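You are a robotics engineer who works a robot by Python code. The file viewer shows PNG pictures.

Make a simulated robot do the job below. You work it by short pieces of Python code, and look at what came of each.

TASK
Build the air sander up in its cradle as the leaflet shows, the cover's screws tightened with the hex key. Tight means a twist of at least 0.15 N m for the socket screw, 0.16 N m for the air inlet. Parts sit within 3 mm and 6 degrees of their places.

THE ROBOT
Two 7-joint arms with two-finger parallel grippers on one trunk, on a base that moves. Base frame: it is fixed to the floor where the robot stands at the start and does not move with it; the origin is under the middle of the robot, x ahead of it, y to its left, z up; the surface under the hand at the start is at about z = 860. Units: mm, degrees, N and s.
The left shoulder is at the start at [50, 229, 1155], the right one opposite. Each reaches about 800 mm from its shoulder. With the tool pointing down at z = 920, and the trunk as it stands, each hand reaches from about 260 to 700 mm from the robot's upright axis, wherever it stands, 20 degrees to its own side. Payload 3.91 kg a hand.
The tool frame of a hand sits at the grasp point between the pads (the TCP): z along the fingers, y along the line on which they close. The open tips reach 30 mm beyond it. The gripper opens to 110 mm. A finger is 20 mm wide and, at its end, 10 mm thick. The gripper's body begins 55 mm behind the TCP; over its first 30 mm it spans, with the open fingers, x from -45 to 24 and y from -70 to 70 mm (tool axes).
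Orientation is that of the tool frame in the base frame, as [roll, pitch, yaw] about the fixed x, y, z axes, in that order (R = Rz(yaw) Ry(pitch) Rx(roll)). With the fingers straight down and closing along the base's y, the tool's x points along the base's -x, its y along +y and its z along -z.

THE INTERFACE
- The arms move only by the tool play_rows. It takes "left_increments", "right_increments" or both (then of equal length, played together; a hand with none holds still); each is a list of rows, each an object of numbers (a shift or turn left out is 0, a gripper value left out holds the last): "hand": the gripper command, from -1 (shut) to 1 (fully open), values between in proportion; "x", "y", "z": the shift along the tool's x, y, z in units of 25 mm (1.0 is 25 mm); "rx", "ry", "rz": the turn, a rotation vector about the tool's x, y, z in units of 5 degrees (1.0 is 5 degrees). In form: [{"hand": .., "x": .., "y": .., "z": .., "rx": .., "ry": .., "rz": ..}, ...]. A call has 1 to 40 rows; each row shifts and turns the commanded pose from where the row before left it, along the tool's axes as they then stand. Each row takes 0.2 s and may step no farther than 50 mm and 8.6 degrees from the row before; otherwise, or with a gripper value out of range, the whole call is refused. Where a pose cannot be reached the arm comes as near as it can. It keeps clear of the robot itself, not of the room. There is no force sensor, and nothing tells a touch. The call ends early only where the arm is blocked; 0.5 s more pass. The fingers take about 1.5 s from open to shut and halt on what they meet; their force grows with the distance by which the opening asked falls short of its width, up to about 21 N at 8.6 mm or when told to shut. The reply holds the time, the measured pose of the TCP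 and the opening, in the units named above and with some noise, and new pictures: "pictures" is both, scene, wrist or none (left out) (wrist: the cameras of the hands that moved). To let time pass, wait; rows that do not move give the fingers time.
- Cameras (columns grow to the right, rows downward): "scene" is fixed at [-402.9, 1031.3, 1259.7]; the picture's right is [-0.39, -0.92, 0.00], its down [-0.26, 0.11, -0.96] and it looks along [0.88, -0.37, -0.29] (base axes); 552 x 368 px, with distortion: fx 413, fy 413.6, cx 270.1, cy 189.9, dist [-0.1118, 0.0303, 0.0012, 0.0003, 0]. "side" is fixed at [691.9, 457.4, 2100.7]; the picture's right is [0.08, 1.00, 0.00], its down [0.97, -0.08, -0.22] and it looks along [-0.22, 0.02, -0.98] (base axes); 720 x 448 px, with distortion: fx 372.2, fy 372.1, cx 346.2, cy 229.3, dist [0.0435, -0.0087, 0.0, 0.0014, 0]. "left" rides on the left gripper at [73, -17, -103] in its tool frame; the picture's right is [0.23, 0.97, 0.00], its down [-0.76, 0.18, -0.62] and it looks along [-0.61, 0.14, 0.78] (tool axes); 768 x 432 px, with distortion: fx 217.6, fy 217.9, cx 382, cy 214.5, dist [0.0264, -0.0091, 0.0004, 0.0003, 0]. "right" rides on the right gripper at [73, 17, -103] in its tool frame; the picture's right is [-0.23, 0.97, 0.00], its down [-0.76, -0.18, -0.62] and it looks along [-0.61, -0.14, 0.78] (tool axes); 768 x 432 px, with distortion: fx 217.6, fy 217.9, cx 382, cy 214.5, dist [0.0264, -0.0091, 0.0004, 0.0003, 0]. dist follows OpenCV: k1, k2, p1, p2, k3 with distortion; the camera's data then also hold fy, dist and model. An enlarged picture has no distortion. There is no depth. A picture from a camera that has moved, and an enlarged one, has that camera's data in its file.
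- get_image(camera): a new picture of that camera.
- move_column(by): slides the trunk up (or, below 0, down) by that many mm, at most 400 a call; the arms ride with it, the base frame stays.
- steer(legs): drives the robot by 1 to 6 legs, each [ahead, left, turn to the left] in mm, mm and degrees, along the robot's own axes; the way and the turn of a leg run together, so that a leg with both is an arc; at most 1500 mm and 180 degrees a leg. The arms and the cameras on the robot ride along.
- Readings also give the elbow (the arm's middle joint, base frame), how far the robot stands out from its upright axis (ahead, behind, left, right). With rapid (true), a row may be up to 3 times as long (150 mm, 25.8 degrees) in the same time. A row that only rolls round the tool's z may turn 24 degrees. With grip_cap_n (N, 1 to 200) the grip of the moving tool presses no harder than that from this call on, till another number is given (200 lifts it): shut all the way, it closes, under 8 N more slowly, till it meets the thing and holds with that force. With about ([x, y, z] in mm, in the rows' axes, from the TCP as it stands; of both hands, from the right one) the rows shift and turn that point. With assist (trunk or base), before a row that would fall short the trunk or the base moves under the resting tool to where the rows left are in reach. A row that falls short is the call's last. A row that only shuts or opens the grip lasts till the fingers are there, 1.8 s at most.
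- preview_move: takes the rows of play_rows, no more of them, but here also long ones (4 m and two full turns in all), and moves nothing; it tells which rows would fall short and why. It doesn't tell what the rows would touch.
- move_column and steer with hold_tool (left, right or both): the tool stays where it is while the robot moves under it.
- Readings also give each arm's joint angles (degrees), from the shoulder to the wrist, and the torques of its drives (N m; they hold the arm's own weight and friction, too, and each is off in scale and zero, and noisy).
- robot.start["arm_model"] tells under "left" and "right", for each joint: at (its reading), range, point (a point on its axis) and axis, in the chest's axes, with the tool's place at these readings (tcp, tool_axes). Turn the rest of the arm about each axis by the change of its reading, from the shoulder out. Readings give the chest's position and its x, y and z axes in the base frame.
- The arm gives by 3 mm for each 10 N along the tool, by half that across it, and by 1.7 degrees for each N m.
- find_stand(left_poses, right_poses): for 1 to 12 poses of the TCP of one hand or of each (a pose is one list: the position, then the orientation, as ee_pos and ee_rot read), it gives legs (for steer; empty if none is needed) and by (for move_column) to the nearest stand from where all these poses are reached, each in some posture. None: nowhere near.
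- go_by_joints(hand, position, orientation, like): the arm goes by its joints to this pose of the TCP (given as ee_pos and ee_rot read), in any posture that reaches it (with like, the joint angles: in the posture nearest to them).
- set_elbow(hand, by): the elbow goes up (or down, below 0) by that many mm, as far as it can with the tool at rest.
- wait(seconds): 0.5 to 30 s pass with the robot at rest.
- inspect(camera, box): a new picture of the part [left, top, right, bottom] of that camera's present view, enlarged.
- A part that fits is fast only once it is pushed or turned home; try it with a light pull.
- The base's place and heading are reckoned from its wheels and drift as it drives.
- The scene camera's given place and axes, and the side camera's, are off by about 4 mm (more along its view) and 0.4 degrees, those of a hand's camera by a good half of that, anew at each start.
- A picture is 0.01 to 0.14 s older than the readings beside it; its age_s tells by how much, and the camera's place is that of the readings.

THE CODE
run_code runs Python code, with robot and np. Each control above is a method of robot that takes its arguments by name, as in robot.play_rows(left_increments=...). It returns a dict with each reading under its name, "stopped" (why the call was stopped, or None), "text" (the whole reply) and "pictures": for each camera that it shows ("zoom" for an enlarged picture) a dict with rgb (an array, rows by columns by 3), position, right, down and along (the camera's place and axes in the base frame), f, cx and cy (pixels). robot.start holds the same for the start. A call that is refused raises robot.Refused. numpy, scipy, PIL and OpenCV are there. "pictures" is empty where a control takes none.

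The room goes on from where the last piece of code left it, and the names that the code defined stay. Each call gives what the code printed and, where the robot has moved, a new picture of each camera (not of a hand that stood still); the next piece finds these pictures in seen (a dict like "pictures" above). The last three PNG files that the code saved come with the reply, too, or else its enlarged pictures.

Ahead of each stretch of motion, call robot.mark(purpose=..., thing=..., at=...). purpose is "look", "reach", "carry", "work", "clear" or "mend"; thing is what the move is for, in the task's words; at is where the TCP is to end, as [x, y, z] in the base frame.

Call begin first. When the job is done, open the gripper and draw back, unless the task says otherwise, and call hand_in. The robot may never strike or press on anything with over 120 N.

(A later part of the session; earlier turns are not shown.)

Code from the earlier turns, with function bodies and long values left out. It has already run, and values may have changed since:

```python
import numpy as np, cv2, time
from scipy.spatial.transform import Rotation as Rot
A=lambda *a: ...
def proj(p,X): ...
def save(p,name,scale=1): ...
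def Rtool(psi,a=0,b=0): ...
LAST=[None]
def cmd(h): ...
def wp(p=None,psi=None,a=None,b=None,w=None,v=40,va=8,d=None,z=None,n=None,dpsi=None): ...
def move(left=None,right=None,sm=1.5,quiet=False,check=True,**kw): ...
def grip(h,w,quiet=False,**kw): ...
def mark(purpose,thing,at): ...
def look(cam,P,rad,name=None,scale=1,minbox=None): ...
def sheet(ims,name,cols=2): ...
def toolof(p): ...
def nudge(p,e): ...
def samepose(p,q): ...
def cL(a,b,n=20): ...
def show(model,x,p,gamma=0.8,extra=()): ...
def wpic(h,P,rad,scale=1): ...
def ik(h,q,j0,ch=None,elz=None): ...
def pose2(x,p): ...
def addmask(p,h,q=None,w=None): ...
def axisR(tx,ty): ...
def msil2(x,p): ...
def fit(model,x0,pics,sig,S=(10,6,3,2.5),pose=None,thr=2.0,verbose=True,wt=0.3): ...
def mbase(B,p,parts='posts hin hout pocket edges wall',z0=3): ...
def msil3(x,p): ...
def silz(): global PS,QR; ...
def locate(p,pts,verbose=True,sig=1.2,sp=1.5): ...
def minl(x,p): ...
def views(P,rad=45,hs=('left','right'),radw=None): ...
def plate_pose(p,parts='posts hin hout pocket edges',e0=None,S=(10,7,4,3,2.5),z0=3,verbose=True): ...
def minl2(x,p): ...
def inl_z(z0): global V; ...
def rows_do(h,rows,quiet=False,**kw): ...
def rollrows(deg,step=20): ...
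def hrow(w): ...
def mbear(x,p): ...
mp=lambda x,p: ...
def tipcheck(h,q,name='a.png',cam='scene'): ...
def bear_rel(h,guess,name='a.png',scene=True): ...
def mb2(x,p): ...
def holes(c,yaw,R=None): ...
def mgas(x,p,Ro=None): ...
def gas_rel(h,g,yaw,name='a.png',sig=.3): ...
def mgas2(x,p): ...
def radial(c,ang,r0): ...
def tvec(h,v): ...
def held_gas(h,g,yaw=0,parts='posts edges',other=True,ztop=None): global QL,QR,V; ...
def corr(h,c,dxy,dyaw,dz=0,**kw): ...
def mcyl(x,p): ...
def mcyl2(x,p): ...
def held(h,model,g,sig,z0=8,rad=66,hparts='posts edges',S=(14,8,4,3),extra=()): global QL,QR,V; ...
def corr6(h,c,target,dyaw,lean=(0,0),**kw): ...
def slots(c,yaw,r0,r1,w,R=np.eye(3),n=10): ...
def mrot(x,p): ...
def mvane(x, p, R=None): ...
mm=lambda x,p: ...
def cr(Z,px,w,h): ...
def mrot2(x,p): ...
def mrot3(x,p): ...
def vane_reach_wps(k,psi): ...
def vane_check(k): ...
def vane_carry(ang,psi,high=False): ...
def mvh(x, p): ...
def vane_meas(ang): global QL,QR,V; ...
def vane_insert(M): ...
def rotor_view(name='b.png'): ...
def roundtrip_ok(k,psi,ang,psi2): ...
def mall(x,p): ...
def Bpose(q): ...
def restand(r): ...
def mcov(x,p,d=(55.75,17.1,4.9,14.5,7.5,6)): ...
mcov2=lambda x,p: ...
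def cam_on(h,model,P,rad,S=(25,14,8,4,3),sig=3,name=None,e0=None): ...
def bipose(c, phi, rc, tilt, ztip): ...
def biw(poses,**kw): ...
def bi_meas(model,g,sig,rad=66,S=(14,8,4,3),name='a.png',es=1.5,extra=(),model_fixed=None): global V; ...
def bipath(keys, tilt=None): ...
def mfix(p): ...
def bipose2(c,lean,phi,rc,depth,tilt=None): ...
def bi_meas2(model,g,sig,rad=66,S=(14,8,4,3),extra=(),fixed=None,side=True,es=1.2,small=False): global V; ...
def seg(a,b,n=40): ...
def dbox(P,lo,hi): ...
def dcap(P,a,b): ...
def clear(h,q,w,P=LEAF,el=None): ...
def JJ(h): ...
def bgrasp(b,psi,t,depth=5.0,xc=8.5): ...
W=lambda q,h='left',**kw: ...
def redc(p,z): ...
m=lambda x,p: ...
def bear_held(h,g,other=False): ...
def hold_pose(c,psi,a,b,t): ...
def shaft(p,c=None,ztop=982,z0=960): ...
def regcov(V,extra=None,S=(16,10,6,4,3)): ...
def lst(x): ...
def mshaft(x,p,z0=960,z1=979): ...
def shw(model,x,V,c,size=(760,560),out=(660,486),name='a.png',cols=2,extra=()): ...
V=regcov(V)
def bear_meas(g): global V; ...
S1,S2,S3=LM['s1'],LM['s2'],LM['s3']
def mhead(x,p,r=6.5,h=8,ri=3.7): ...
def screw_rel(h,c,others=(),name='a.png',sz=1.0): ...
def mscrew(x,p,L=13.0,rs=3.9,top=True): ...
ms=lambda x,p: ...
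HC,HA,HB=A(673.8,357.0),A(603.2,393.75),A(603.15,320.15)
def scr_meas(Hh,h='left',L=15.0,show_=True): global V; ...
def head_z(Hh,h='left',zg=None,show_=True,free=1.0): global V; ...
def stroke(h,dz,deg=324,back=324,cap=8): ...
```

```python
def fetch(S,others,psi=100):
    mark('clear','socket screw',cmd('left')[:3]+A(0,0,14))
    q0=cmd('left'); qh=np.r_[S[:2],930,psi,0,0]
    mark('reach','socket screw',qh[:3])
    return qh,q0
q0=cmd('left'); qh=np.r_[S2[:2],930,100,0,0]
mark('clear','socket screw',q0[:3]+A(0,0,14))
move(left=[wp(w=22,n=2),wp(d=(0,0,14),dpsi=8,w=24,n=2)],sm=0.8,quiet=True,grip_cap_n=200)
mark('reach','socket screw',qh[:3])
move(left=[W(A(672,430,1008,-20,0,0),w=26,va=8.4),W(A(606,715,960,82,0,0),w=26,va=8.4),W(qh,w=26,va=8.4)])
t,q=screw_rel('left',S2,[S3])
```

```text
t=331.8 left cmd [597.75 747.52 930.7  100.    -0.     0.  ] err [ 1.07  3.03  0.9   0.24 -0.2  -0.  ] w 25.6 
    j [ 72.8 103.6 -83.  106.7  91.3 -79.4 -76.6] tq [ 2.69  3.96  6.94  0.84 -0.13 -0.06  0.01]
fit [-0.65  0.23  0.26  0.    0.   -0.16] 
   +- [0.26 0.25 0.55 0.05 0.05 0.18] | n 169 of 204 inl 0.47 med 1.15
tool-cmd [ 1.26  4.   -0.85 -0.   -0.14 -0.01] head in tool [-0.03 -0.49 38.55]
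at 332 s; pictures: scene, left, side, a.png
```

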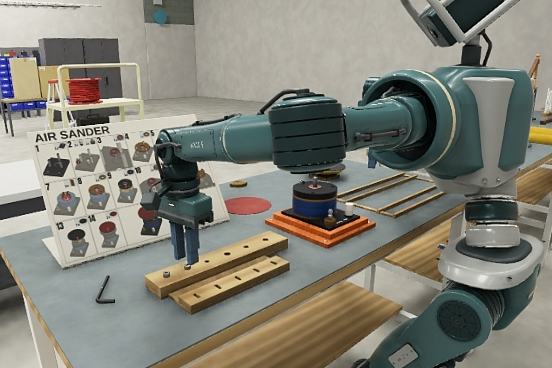

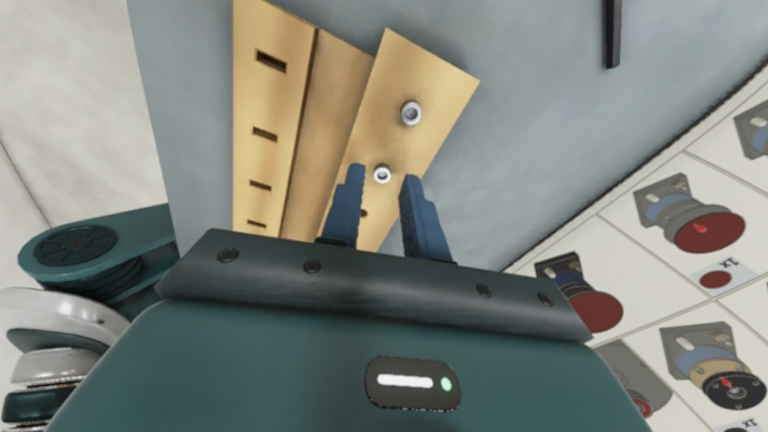

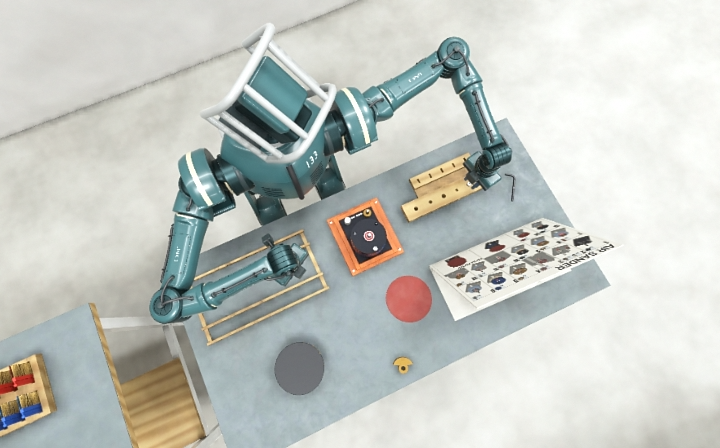

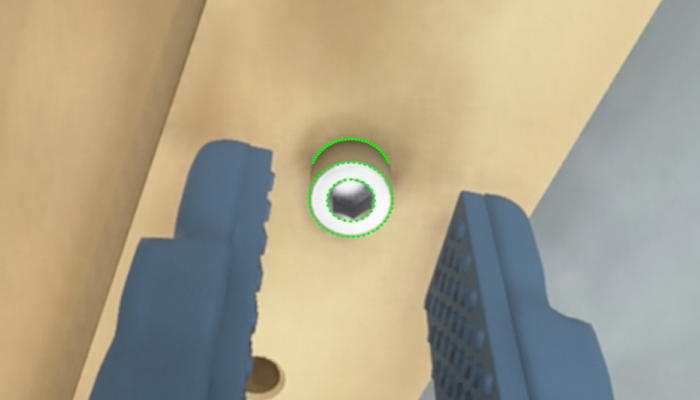

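```python
d=Rtool(*q[3:])@(t-A(0,0,23.3))
mark('reach','socket screw',cmd('left')[:3]+d)
move(left=[wp(d=d,w=20,n=3)],sm=1.0,quiet=True); grip('left',0)
for ps_ in (240,245,250): print(ik('left',np.r_[HB,1006,ps_,0,0],A([80,50,-72,138,90,-100,150]))[0])
qa=np.r_[HB,1006,243,0,0]
path=[wp(d=(0,0,26),n=3),W(A(598,650,990,140,0,0),va=8.4),W(A(595,440,1014,205,0,0),va=8.4),W(A(596,345,1014,232,0,0),va=8.4),W(qa,v=20,va=8.4)]
mark('carry','socket screw',qa[:3])
move(left=path)
x,tip=scr_meas(HB)
```

```text
t=333.7 left cmd [597.27 747.38 915.45 100.    -0.     0.  ] err [ 0.48  2.27  0.45  0.24 -0.2  -0.1 ] w 12.5 
    j [ 71.5 103.1 -84.7 106.5  90.6 -76.5 -76.5] tq [ 2.94  4.67  6.74  0.65 -0.03 -0.02  0.05]
[  82.6    37.18  -73.72  133.1    93.76 -102.63  155.37]
[  82.69   37.2   -73.81  133.1    93.79 -102.55  160.36]
[  82.79   37.22  -73.91  133.11   93.82 -102.47  165.36]
t=338.6 left cmd [ 602.35  316.35 1006.7   243.     -0.      0.  ] err [-0.3   2.45  1.2   0.04  0.1   0.2 ] w 12.5 
    j [ 89.   37.7 -78.1 132.8  97.  -98.7 158.4] tq [ 9.51  0.01  5.88  0.    0.05 -0.1   0.01]
left tool-cmd [-0.33  4.6  -0.55 -0.09  0.02  0.22]
right tool-cmd [-0.96  1.83 -0.53 -0.16 -0.12 -0.2 ]
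fit [602.35 320.69 982.73  -0.16   0.05] 
   +- [0.09 0.1  0.13 0.33 0.52] | n 154 of 216 inl 0.57 med 0.76
tip [602.42 320.66 958.73] off [-0.73  0.51] head in tool [ 0.08 -0.33 23.42]
at 339 s; pictures: scene, left, side, a.png
```

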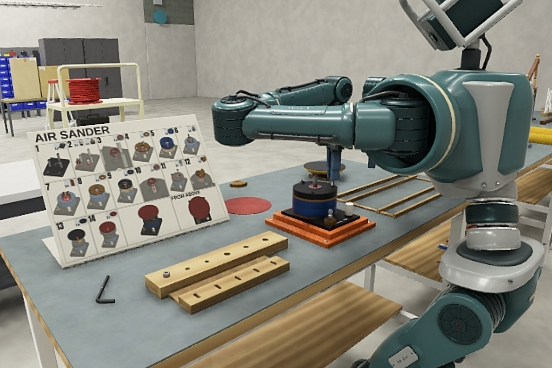

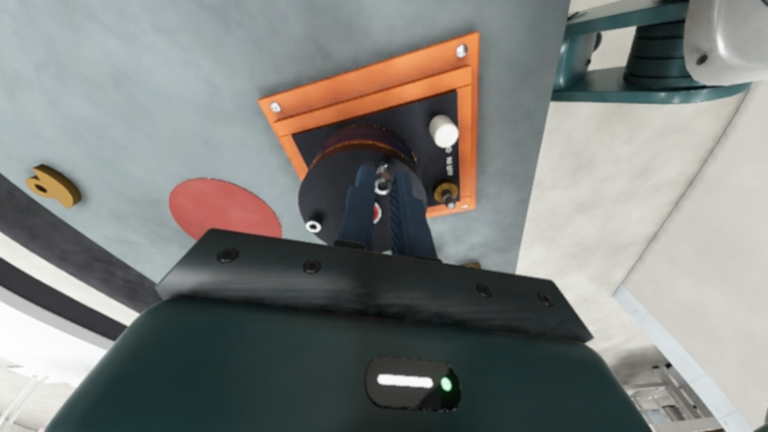

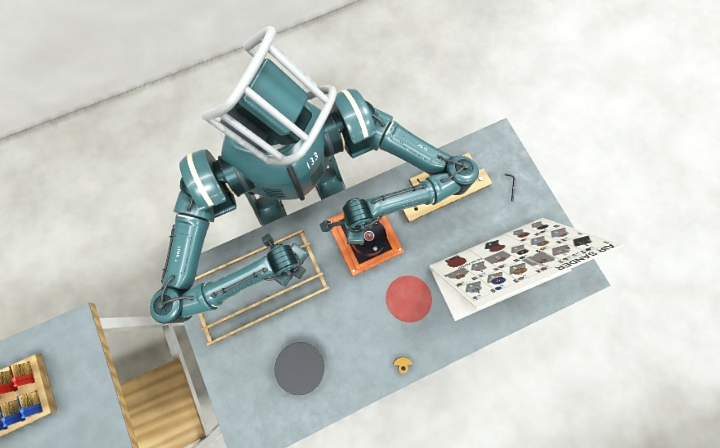

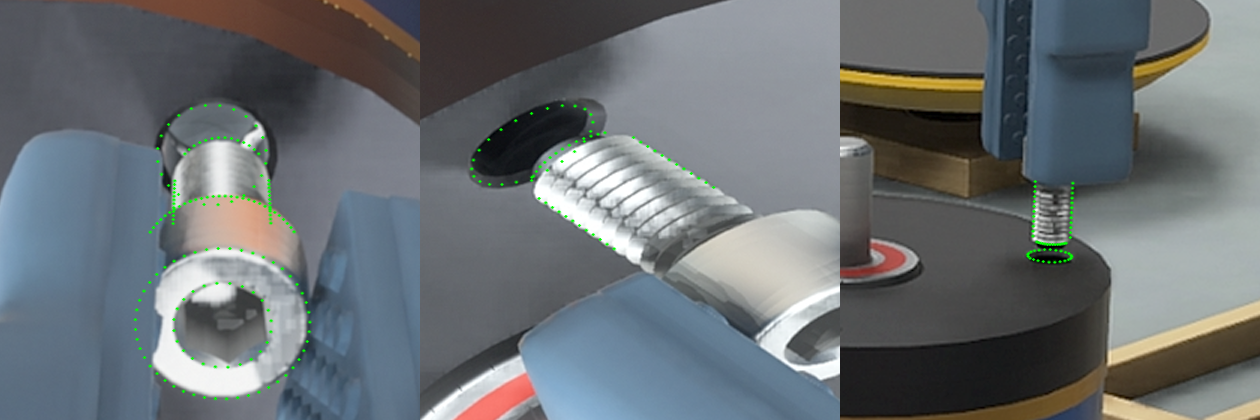

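```python
move(left=[wp(d=(0.65,-0.45,-2),n=1),wp(d=(0,0,-13.0),n=5)],sm=1.0)
x=head_z(HB,show_=False)
if abs(x[2]-968)<1.2:
    mark('work','socket screw',cmd('left')[:3])
    r=rows_do('left',rollrows(324,22)); x=head_z(HB,zg=966.7)
```

```text
t=340.1 left cmd [603.  315.9 991.7 243.   -0.    0. ] err [ 1.22  2.45  2.   -0.16 -0.1   0.2 ] w 12.5 
    j [ 87.3  37.8 -79.6 133.   94.3 -97.7 158.1] tq [ 7.43  0.1   4.18  0.68 -0.26  0.06  0.09]
left tool-cmd [-0.02  4.22  0.95 -0.24  0.13  0.14]
head [603.18 320.12 968.19] gap 4.44 in tool [-0.16 -0.12 24.47]
t=343.7 left cmd [603.  315.9 991.7 -81.   -0.    0. ] err [ 0.81  2.49  0.   -0.06  0.2   0.2 ] w 12.4 
    j [  85.    37.3  -77.2  133.    93.5  -99.7 -165.8] tq [ 7.92  0.13  4.74  0.26 -0.18  0.03  0.05]
left tool-cmd [-0.14  3.98 -0.04 -0.21  0.24  0.17]
head [603.04 320.07 967.13] gap 3.38 in tool [-0.27 -0.13 24.54]
at 344 s; pictures: scene, left, side, a.png
```

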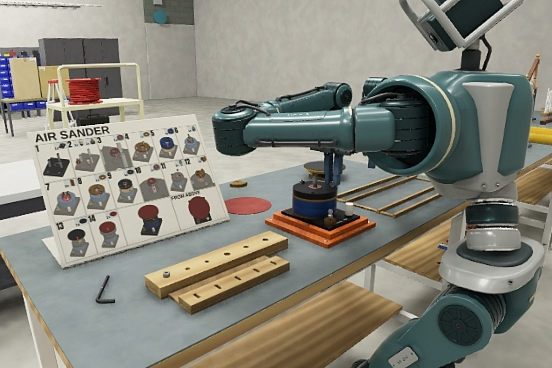

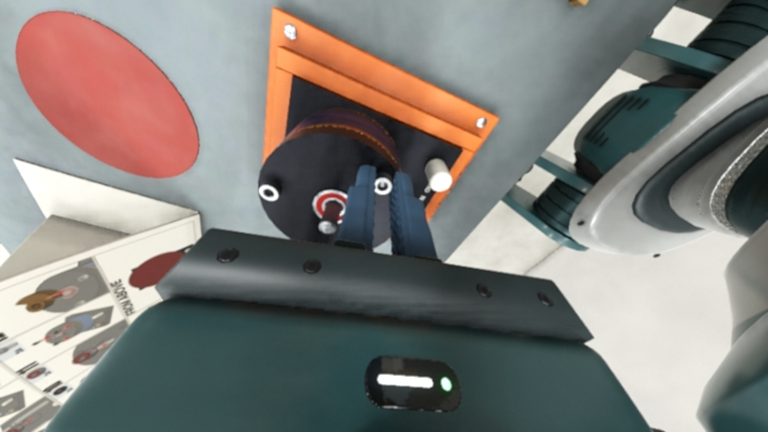

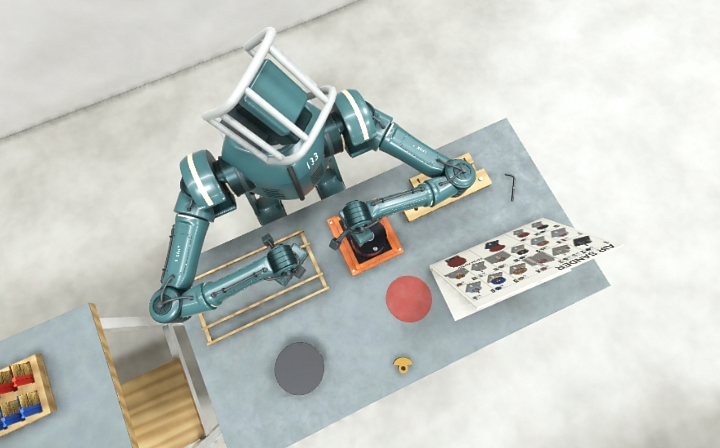

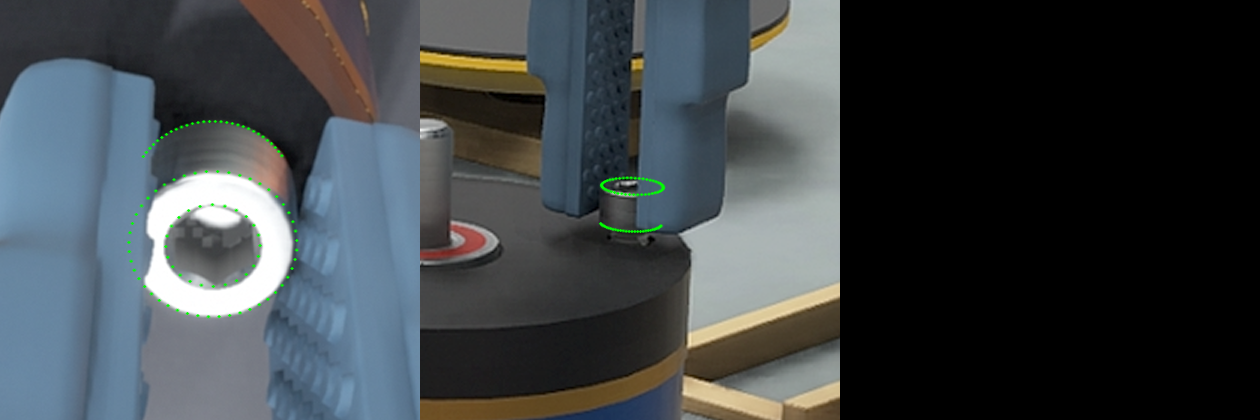

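```python
stroke('left',1.3); x=head_z(HB,zg=966.0,show_=False)
if x[2]<966.6:
    stroke('left',1.0); x=head_z(HB,zg=964.8,show_=False)
    g=x[2]-963.75; dg=float(np.clip(g/1.25*360+30,90,326)); print(dg)
    stroke('left',0.8,deg=dg,back=dg,cap=7); x=head_z(HB,zg=963.8)
```

```text
t=351.7 left cmd [603.  315.9 990.4 -81.   -0.    0. ] err [ 0.75  2.3  -1.2   0.14 -0.1   0.1 ] w 12.4 
    j [  82.8   37.3  -77.4  133.1   91.4 -100.  -165.8] tq [ 8.78  0.24  5.88  0.87 -0.06  0.03  0.04]
left tool-cmd [-0.06  4.12 -1.14 -0.04  0.04  0.11]
head [603.02 320.1  965.93] gap 2.18 in tool [-0.08 -0.05 23.33]
t=359.9 left cmd [603.  315.9 989.4 -81.   -0.    0. ] err [ 0.17  2.19  0.2  -0.56 -0.1   0.  ] w 12.2 
    j [  83.8   37.3  -77.5  133.1   92.3  -99.7 -166.3] tq [ 9.75  1.25  6.77  0.26 -0.66  0.07  0.02]
left tool-cmd [ 0.05  3.98 -1.26 -0.63  0.07 -0.02]
head [603.13 320.07 964.94] gap 1.19 in tool [-0.21 -0.11 23.2 ]
326.0
t=368.4 left cmd [603.  315.9 988.6 -81.   -0.    0. ] err [ 0.11  2.31  0.7  -0.26 -0.2   0.2 ] w 12.7 
    j [  82.2   37.3  -77.9  133.3   90.3  -99.7 -166.1] tq [ 8.86  1.19  5.84  0.89 -0.18 -0.01  0.02]
left tool-cmd [-0.11  4.12 -0.78 -0.34  0.03  0.21]
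head [603.1  320.1  963.81] gap 0.06 in tool [-0.06 -0.13 24.02]
at 368 s; pictures: scene, left, side, a.png
```

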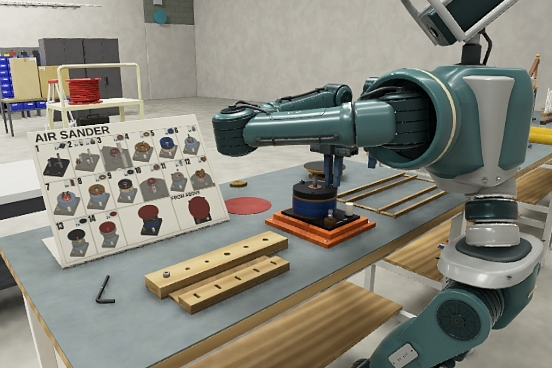

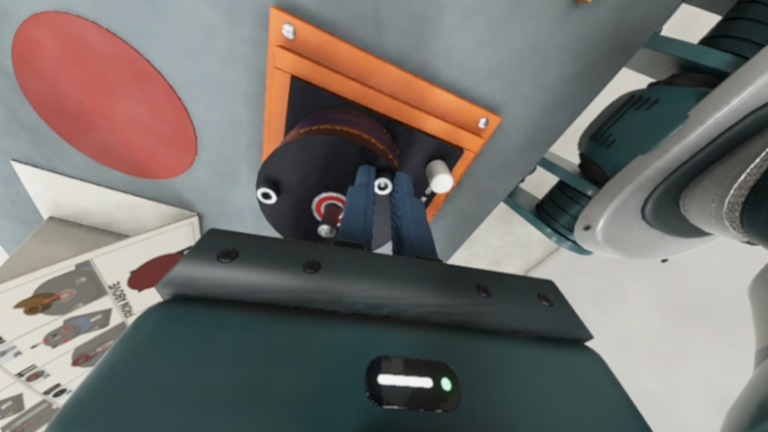

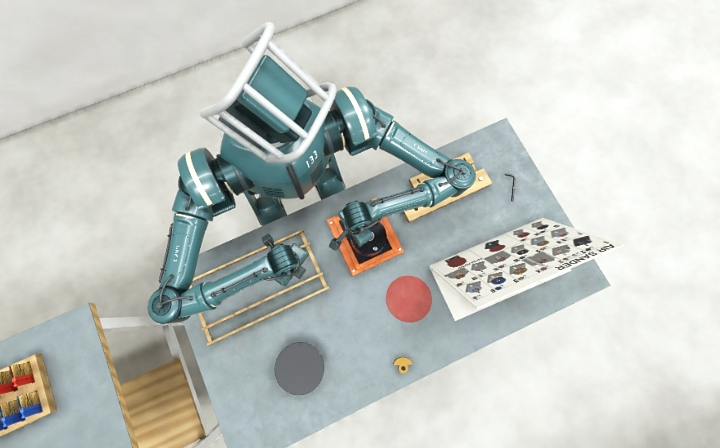

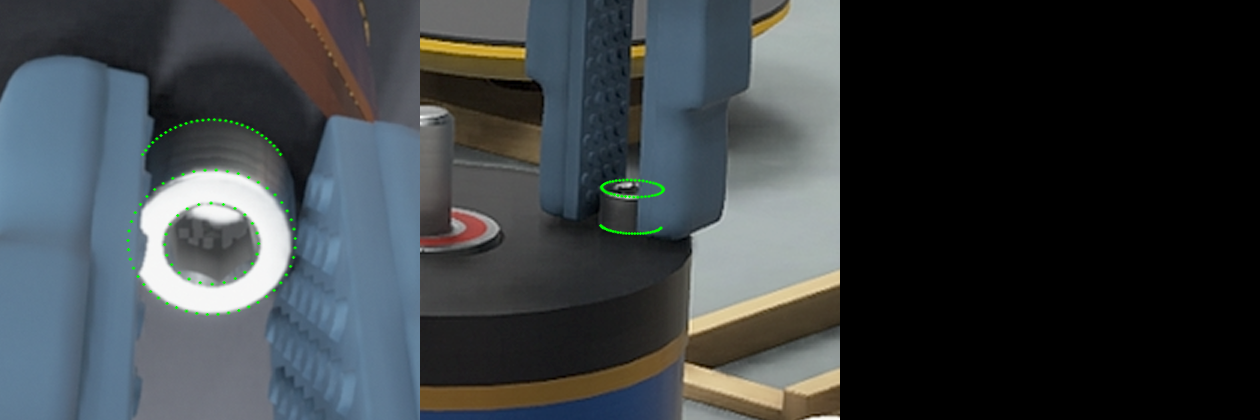

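```python
q0=cmd('left'); qh=np.r_[S3[:2],930,100,0,0]
mark('clear','socket screw',q0[:3]+A(0,0,28))
move(left=[wp(w=22,n=2),wp(d=(0,0,12),w=22,n=1),wp(d=(-4,0,16),dpsi=16,w=24,n=2)],sm=0.8,quiet=True,grip_cap_n=200)
mark('reach','socket screw',qh[:3])
move(left=[W(A(595,430,1016,-25,0,0),w=26,va=8.4),W(A(599,765,958,84,0,0),w=26,va=8.4),W(qh,w=26,va=8.4)])
t,q=screw_rel('left',S3,[],sz=0.4)
```

```text
t=375.1 left cmd [597.99 792.32 930.7  100.    -0.     0.  ] err [ 0.76  2.17  0.6  -0.06 -0.2  -0.  ] w 25.6 
    j [ 71.5 102.9 -81.5  97.7  93.  -80.  -85.4] tq [ 2.52  5.2   6.82  0.15 -0.15  0.    0.01]
fit [-0.61  0.19  0.04 -0.    0.   -0.01] 
   +- [0.4  0.29 0.39 0.05 0.05 0.29] | n 102 of 102 inl 0.60 med 0.58
tool-cmd [ 1.22  2.95 -0.8  -0.25 -0.16  0.13] head in tool [ 1.01 -0.18 38.82]
at 375 s; pictures: scene, left, side, a.png
```

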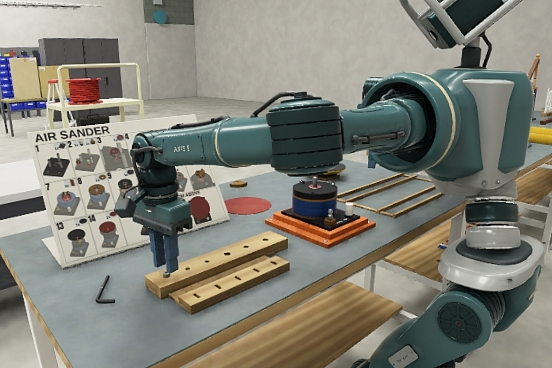

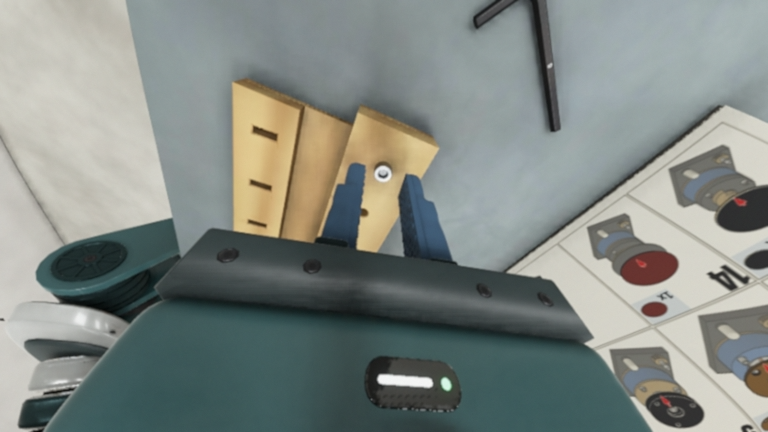

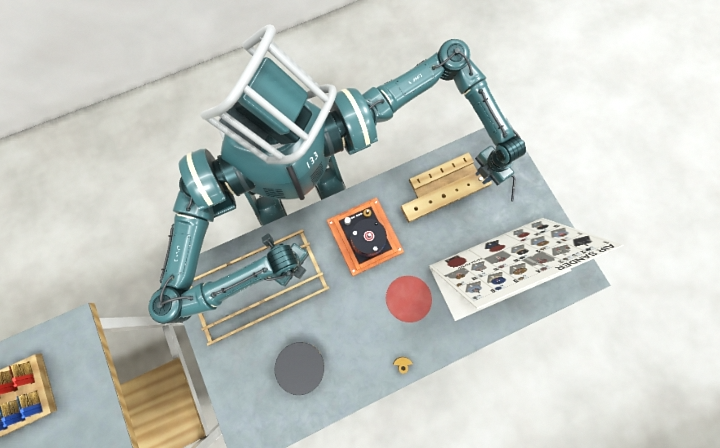

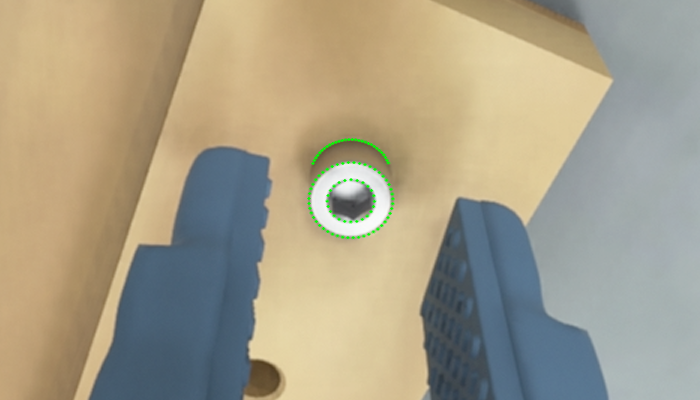

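```python
KP1=wpic('left',(665,890,862),55,1.5); save(KP1,'b.png')
d=Rtool(*q[3:])@(t-A(0,0,23.3))
mark('reach','socket screw',cmd('left')[:3]+d)
move(left=[wp(d=d,w=20,n=3)],sm=1.0,quiet=True); grip('left',0)
qa=np.r_[HA,1006,256,0,0]
path=[wp(d=(0,0,26),n=3),W(A(598,700,985,140,0,0),va=8.4),W(A(600,430,1012,240,0,0),va=8.4),W(qa,v=20,va=8.4)]
mark('carry','socket screw',qa[:3])
move(left=path)
x,tip=scr_meas(HA)
```

```text
t=377.0 left cmd [597.61 793.23 915.17 100.    -0.     0.  ] err [ 1.1   2.64 -0.77 -0.16 -0.2   0.  ] w 11.8 
    j [ 70.3 102.3 -83.2  96.9  92.8 -77.2 -85.8] tq [ 2.94  4.97  6.79  0.57 -0.06 -0.05  0.05]
t=382.3 left cmd [ 602.4   389.95 1006.7   256.     -0.      0.  ] err [ 0.54  1.61 -0.4   0.04  0.    0.  ] w 11.9 
    j [ 87.   54.5 -75.7 137.5  97.6 -99.2 159.4] tq [ 8.04  1.53  5.06  0.32 -0.11 -0.07  0.04]
left tool-cmd [ 0.12  3.54 -0.43  0.01  0.13 -0.01]
right tool-cmd [-1.05  2.11 -0.79 -0.14 -0.09 -0.18]
fit [603.09 394.81 982.46   0.47   1.33] 
   +- [0.14 0.11 0.13 0.46 0.48] | n 131 of 216 inl 0.55 med 0.87
tip [602.89 394.26 958.47] off [-0.31  0.51] head in tool [-1.48 -0.24 23.8 ]
at 382 s; pictures: scene, left, side, b.png, a.png
```

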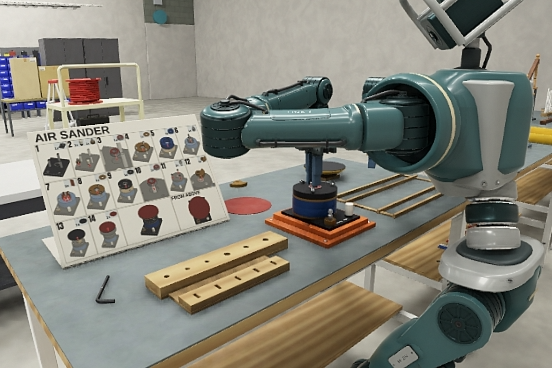

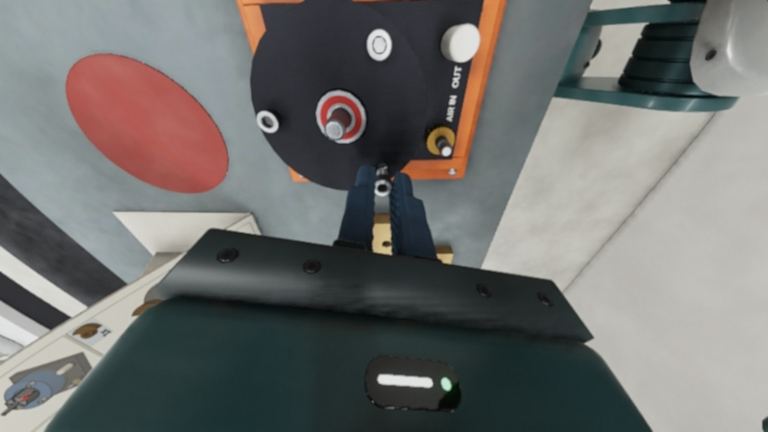

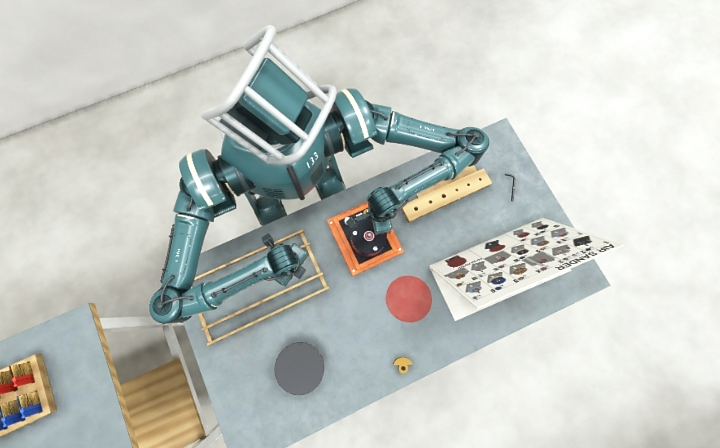

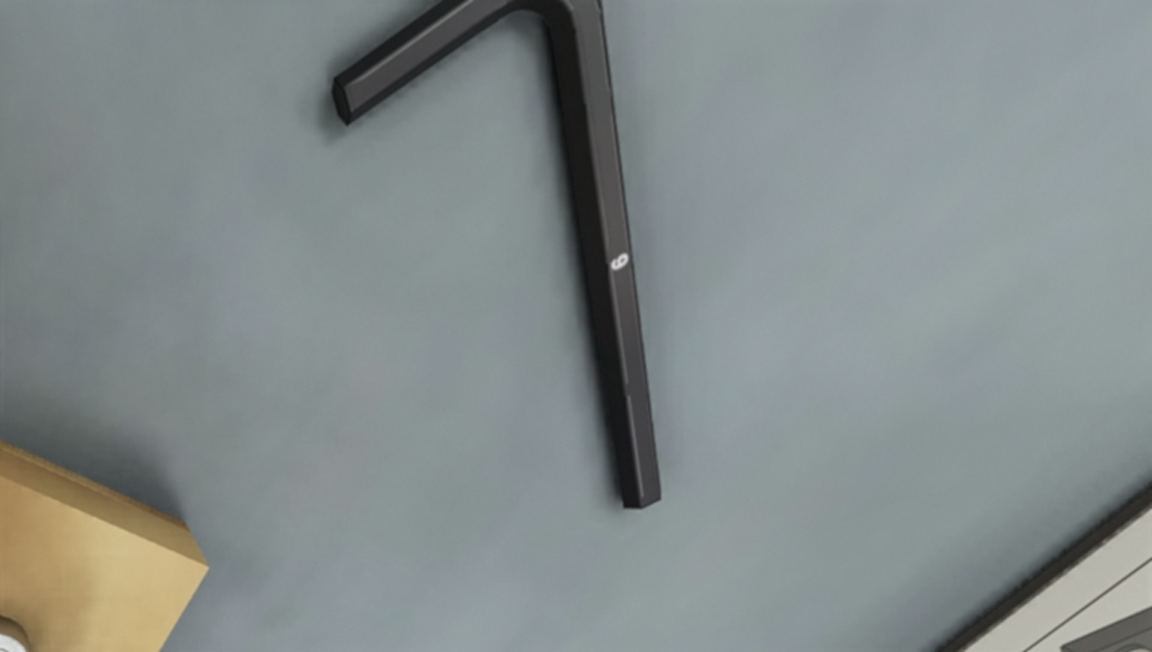

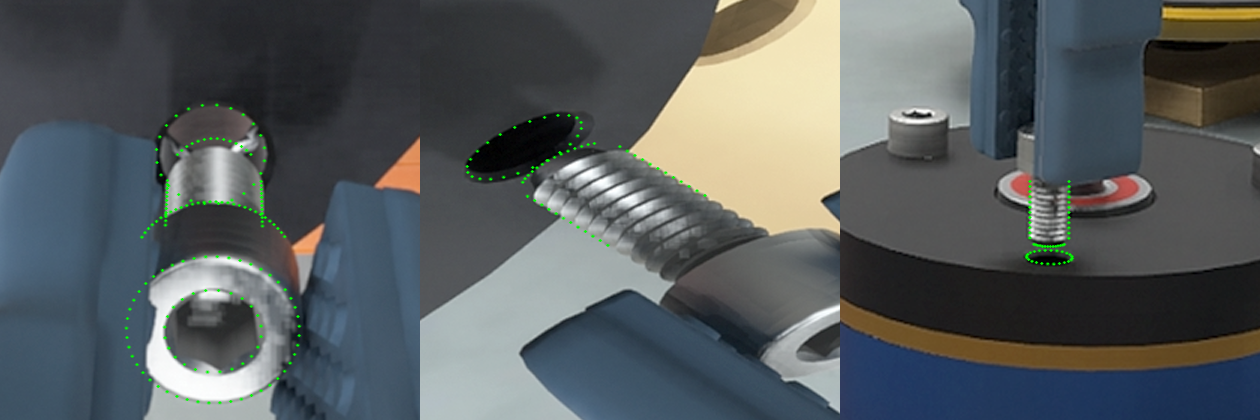

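```python
move(left=[wp(d=(0.25,-0.75,-2),n=1),wp(d=(0,0,-12.6),n=5)],sm=1.0)
x=head_z(HA,show_=False); q=toolof(V['left']); t=Rtool(*q[3:]).T@(x-q[:3]); print(t)
```

```text
t=383.9 left cmd [602.65 389.2  992.1  256.    -0.     0.  ] err [ 1.61  1.58  0.1  -0.06  0.1   0.  ] w 11.9 
    j [ 85.   54.7 -77.1 137.9  94.6 -98.  159. ] tq [ 7.45  0.65  5.17  0.57  0.06 -0.27  0.1 ]
left tool-cmd [ 0.37  3.66 -0.06 -0.18  0.09  0.05]
head [603.27 393.94 968.41] gap 4.66 in tool [-1.14  0.04 23.63]
[-1.14  0.04 23.63]
at 384 s; pictures: scene, left, side, 1092_zoom.png, 1094_zoom.png, 1096_zoom.png
```

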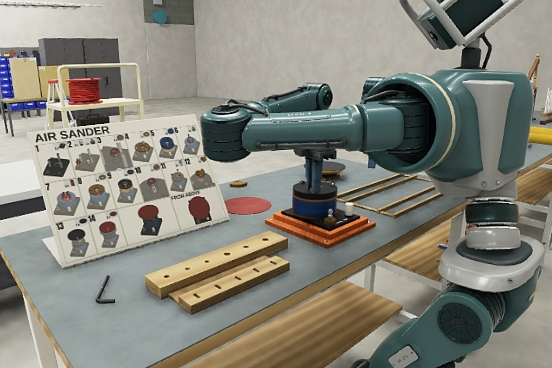

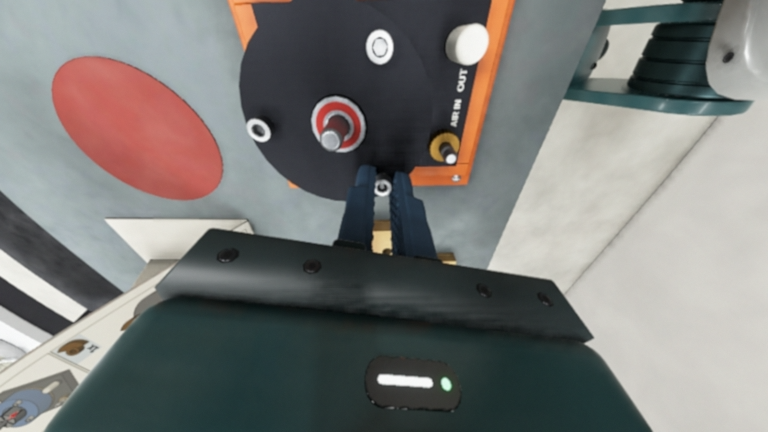

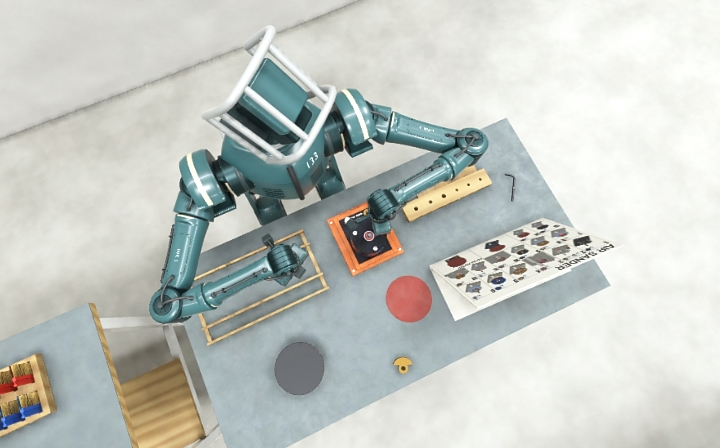

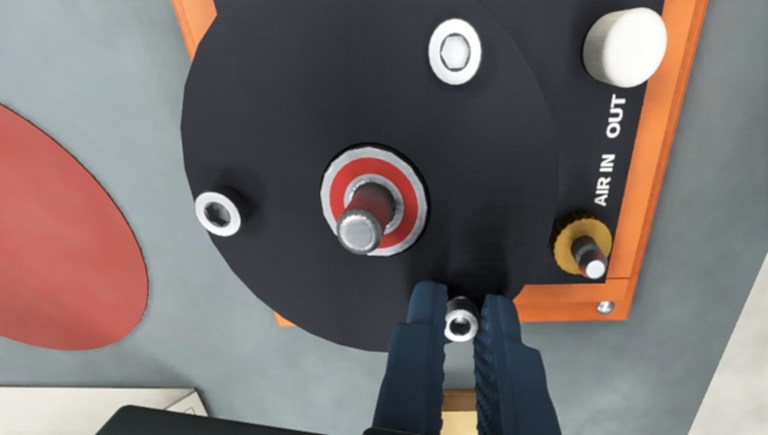

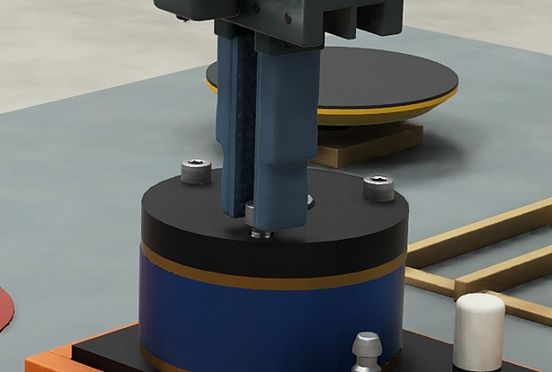

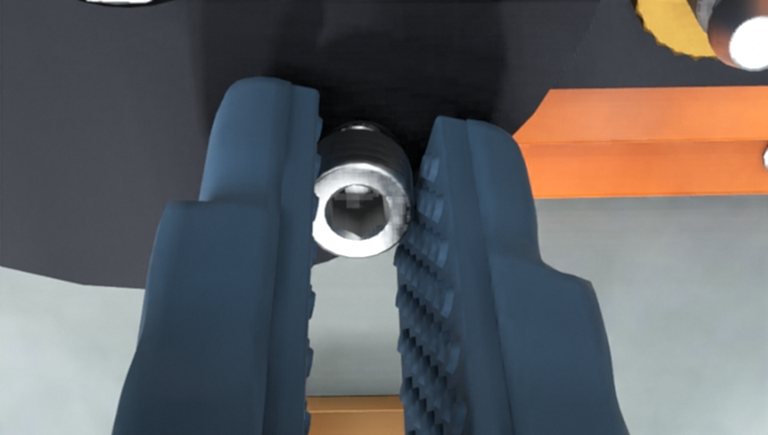

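```python
mark('work','socket screw',cmd('left')[:3])
r=rows_do('left',[hrow(16),{'x':-1.0/25},hrow(0),{'z':1.0/25}]+rollrows(324,22),grip_cap_n=12); x=head_z(HA,zg=967.0)
```

```text
t=389.0 left cmd [602.89 390.17 991.1  -68.    -0.     0.  ] err [ 0.94  1.82 -1.2  -0.06  0.1  -0.  ] w 12.3 
    j [  80.1   54.1  -71.7  137.9   93.7 -101.2 -165. ] tq [ 9.82  0.92  6.9   0.5   0.   -0.19  0.09]
left tool-cmd [ 0.22  3.75 -0.99 -0.14 -0.    0.03]
head [603.23 393.84 967.25] gap 3.5 in tool [ 0.11 -0.07 22.85]
at 389 s; pictures: scene, left, side, a.png
```

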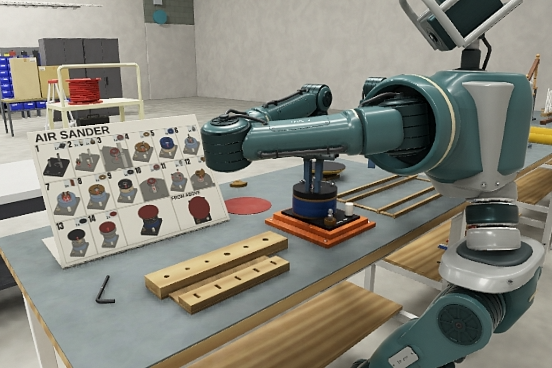

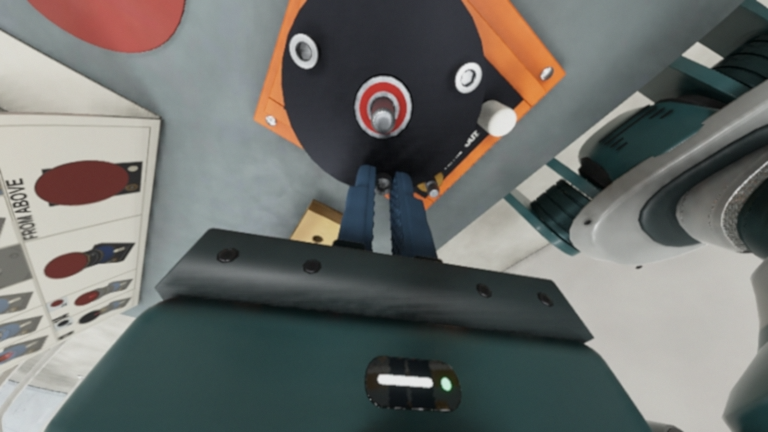

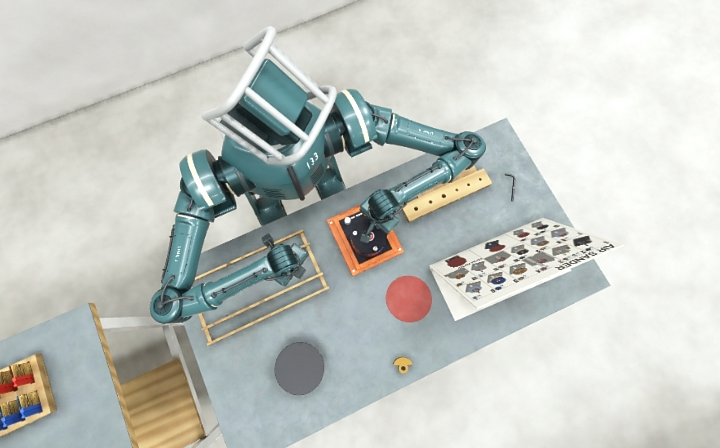

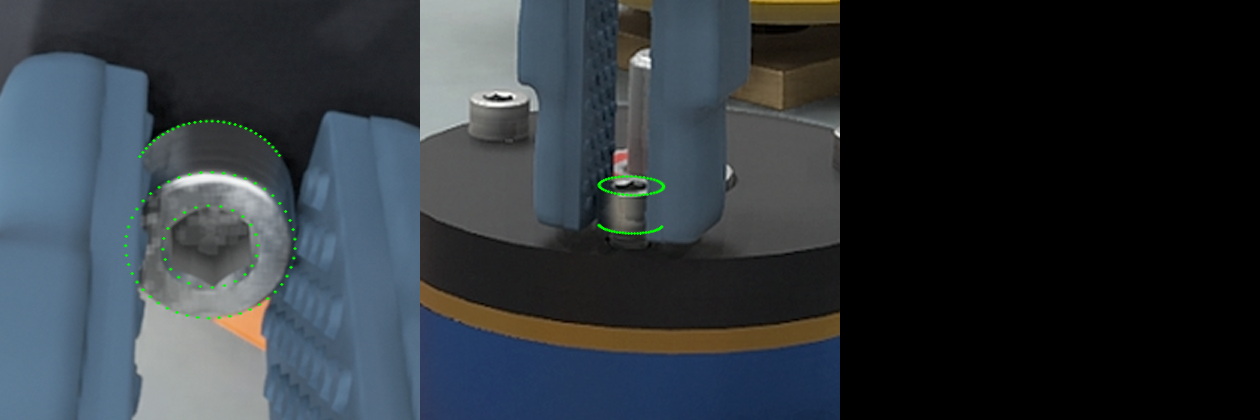

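```python
stroke('left',0.7); x=head_z(HA,zg=966.1,show_=False)
if x[2]<966.7:
    stroke('left',1.0); x=head_z(HA,zg=965.0,show_=False)
    g=x[2]-963.75; dg=float(np.clip(g/1.25*360+30,90,326)); print(dg)
    stroke('left',0.8,deg=dg,back=dg,cap=7); x=head_z(HA,zg=963.8,show_=False)
def topview(p,c,half=9,s=24):
    g=np.linspace(-half,half,2*half*s); U,Vv=np.meshgrid(-g,-g,indexing='ij')
    px=proj(p,np.c_[c[0]+U.ravel(),c[1]+Vv.ravel(),np.full(U.size,c[2])]).reshape(*U.shape,2).astype('float32')
    return cv2.remap(p['rgb'],px[...,0],px[...,1],cv2.INTER_CUBIC)
SK={n:samepose(wpic('left',np.r_[Hh,963.75],14,1.5),V['left']) for n,Hh in (('A',HA),('B',HB),('C',HC))}
sheet([topview(SK[n],np.r_[Hh,963.75]) for n,Hh in (('A',HA),('B',HB),('C',HC))],'a.png',3)
```

```text
t=397.6 left cmd [602.89 390.17 990.4  -68.    -0.     0.  ] err [ 0.88  1.95 -0.9  -0.26 -0.   -0.2 ] w 12.0 
    j [  78.8   54.2  -71.4  137.9   92.8 -101.1 -165.3] tq [ 8.36  1.1   6.09  0.62  0.04 -0.21  0.04]
left tool-cmd [ 0.24  3.95 -0.6  -0.19  0.05 -0.11]
head [603.22 393.91 966.06] gap 2.31 in tool [ 0.2  -0.06 23.74]
t=405.7 left cmd [602.89 390.17 989.4  -68.    -0.     0.  ] err [ 0.88  1.63  0.1  -0.16  0.1   0.2 ] w 12.7 
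    j [  79.4   54.3  -72.   138.2   92.6 -100.8 -165.2] tq [ 8.36  1.65  5.54 -0.14 -0.3  -0.48  0.02]
left tool-cmd [ 0.42  3.6   0.38 -0.24  0.13  0.17]
head [603.31 393.91 965.01] gap 1.26 in tool [-0.18  0.02 24.77]
326.0
t=414.2 left cmd [602.89 390.17 988.6  -68.    -0.     0.  ] err [ 0.67  2.24  0.2  -0.16  0.    0.1 ] w 12.7 
    j [  78.7   54.3  -72.3  138.2   91.9 -100.5 -165.3] tq [ 8.07  1.86  6.36  0.92 -0.14  0.03  0.03]
left tool-cmd [ 0.32  3.85 -0.42 -0.29 -0.04  0.09]
head [603.3  393.93 963.94] gap 0.19 in tool [ 0.13 -0.01 24.24]
at 414 s; pictures: scene, side, a.png
```

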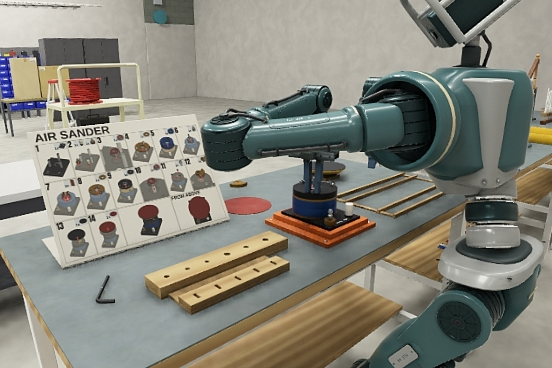

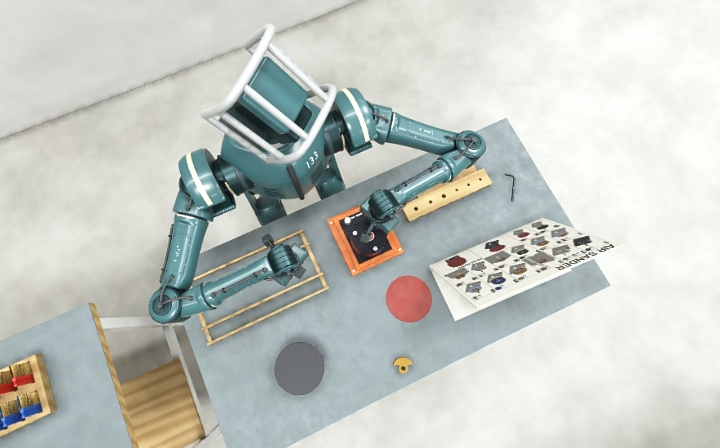

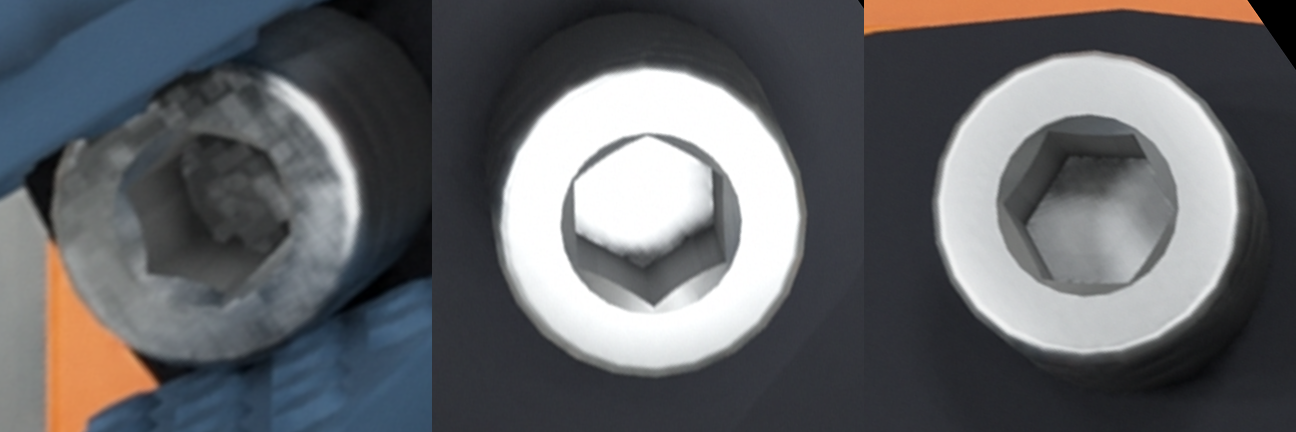

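```python
TH={'A':13.0,'B':2.5,'C':29.5}
def hexarm(p,O,a,m,n,s0,s1,r=3.464,N=24,end=True,sides=True):
    Vx=[r*(np.cos(np.radians(60*k))*m+np.sin(np.radians(60*k))*n) for k in range(6)]
    d=p['position']-(O+a*(s0+s1)/2); nf=[(Vx[k]+Vx[(k+1)%6])/np.linalg.norm(Vx[k]+Vx[(k+1)%6]) for k in range(6)]
    dd=d-a*(d@a); lat=np.cross(a,dd); l=[v@lat for v in Vx]; out=[]
    if sides: out=[cL(O+a*s0+Vx[k],O+a*(s1-1)+Vx[k],N) for k in (int(np.argmax(l)),int(np.argmin(l)))]
    if end:
        de=p['position']-(O+a*s1); fe=de@a>0; sc=A([nf[k]@de for k in range(6)])*(-1 if fe else 1)
        for k in np.argsort(-sc)[:2]:
            A0,A1=O+a*s1+Vx[k],O+a*s1+Vx[(k+1)%6]; out.append(cL(A0+(A1-A0)*.2,A1-(A1-A0)*.2,4))
    return out
def keyfr(x,R0):
    R=Rot.from_rotvec(np.radians(x[3:6])).as_matrix()@R0; return A(x[:3]),R[:,0],R[:,1],R[:,2]
KL=[91.,31.]
def mkey(x,p,R0,L=None,s2=9,s1=9):
    L=KL if L is None else L; O,e1,e2,n=keyfr(x,R0)
    return hexarm(p,O,e1,e2,n,s1,L[0],N=40)+hexarm(p,O,e2,e1,n,s2,L[1],N=16)
e1=A(0.826,-0.563,0); e1/=np.linalg.norm(e1); n_=A(0,0,1.); e2=np.cross(e1,n_); RK0=np.c_[e1,e2,n_]; print(e2)
pk=look('side',(667,895,862),60,None,1.5); sk=look('scene',(667,895,862),60,None,2)
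KP1['cam0']=KP1['position'].copy()
mk=lambda x,p:mkey(x,p,RK0,x[6:8])
x=fit(mk,A(635.1,917.8,862,0,0,0,91,31),[pk,sk],[3,3,.3,.05,.05,3,3,3],S=(14,8,4,3))
psn=lambda x,p:nudge(p,np.r_[x[8:11],0,0,0]) if p['cam']=='left' else p
x=fit(mk,np.r_[x,-.6,.2,0],[pk,sk,KP1],[3,3,.3,.05,.05,3,3,3,1.5,1.5,1],S=(20,14,8,4,3),pose=psn)
KEY0=x[:6].copy(); KL=list(x[6:8]); O0,E1,E2,NN=keyfr(KEY0,RK0); print(O0,E1,E2,np.degrees(np.arctan2(E1[1],E1[0])))
sheet([cv2.resize(show(mk,x,psn(x,p)),(700,440)) for p in (pk,sk,KP1)],'a.png',2)
pC=SK['C']; cc=np.r_[HC,963.75]; dv=pC['position']-cc; print('socket depth est',1.48/ (np.linalg.norm(dv[:2])/dv[2]))
```

```text
[-0.56 -0.83  0.  ]
fit [634.68 918.82 862.45  -0.     0.    -0.76  91.13  32.31] 
   +- [0.25 0.15 0.14 0.05 0.05 0.17 0.41 0.27] | n 252 of 256 inl 0.90 med 0.17
fit [634.58 918.83 862.55  -0.     0.    -0.76  91.16  32.28  -0.49   0.56   0.28] 
   +- [0.2  0.13 0.13 0.05 0.05 0.12 0.33 0.19 0.34 0.19 0.61] | n 358 of 384 inl 0.92 med 0.22
[634.58 918.83 862.55] [ 0.82 -0.57 -0.  ] [-0.57 -0.82  0.  ] -35.037929902703155
socket depth est 5.081034950961473
at 414 s; pictures: a.png
```

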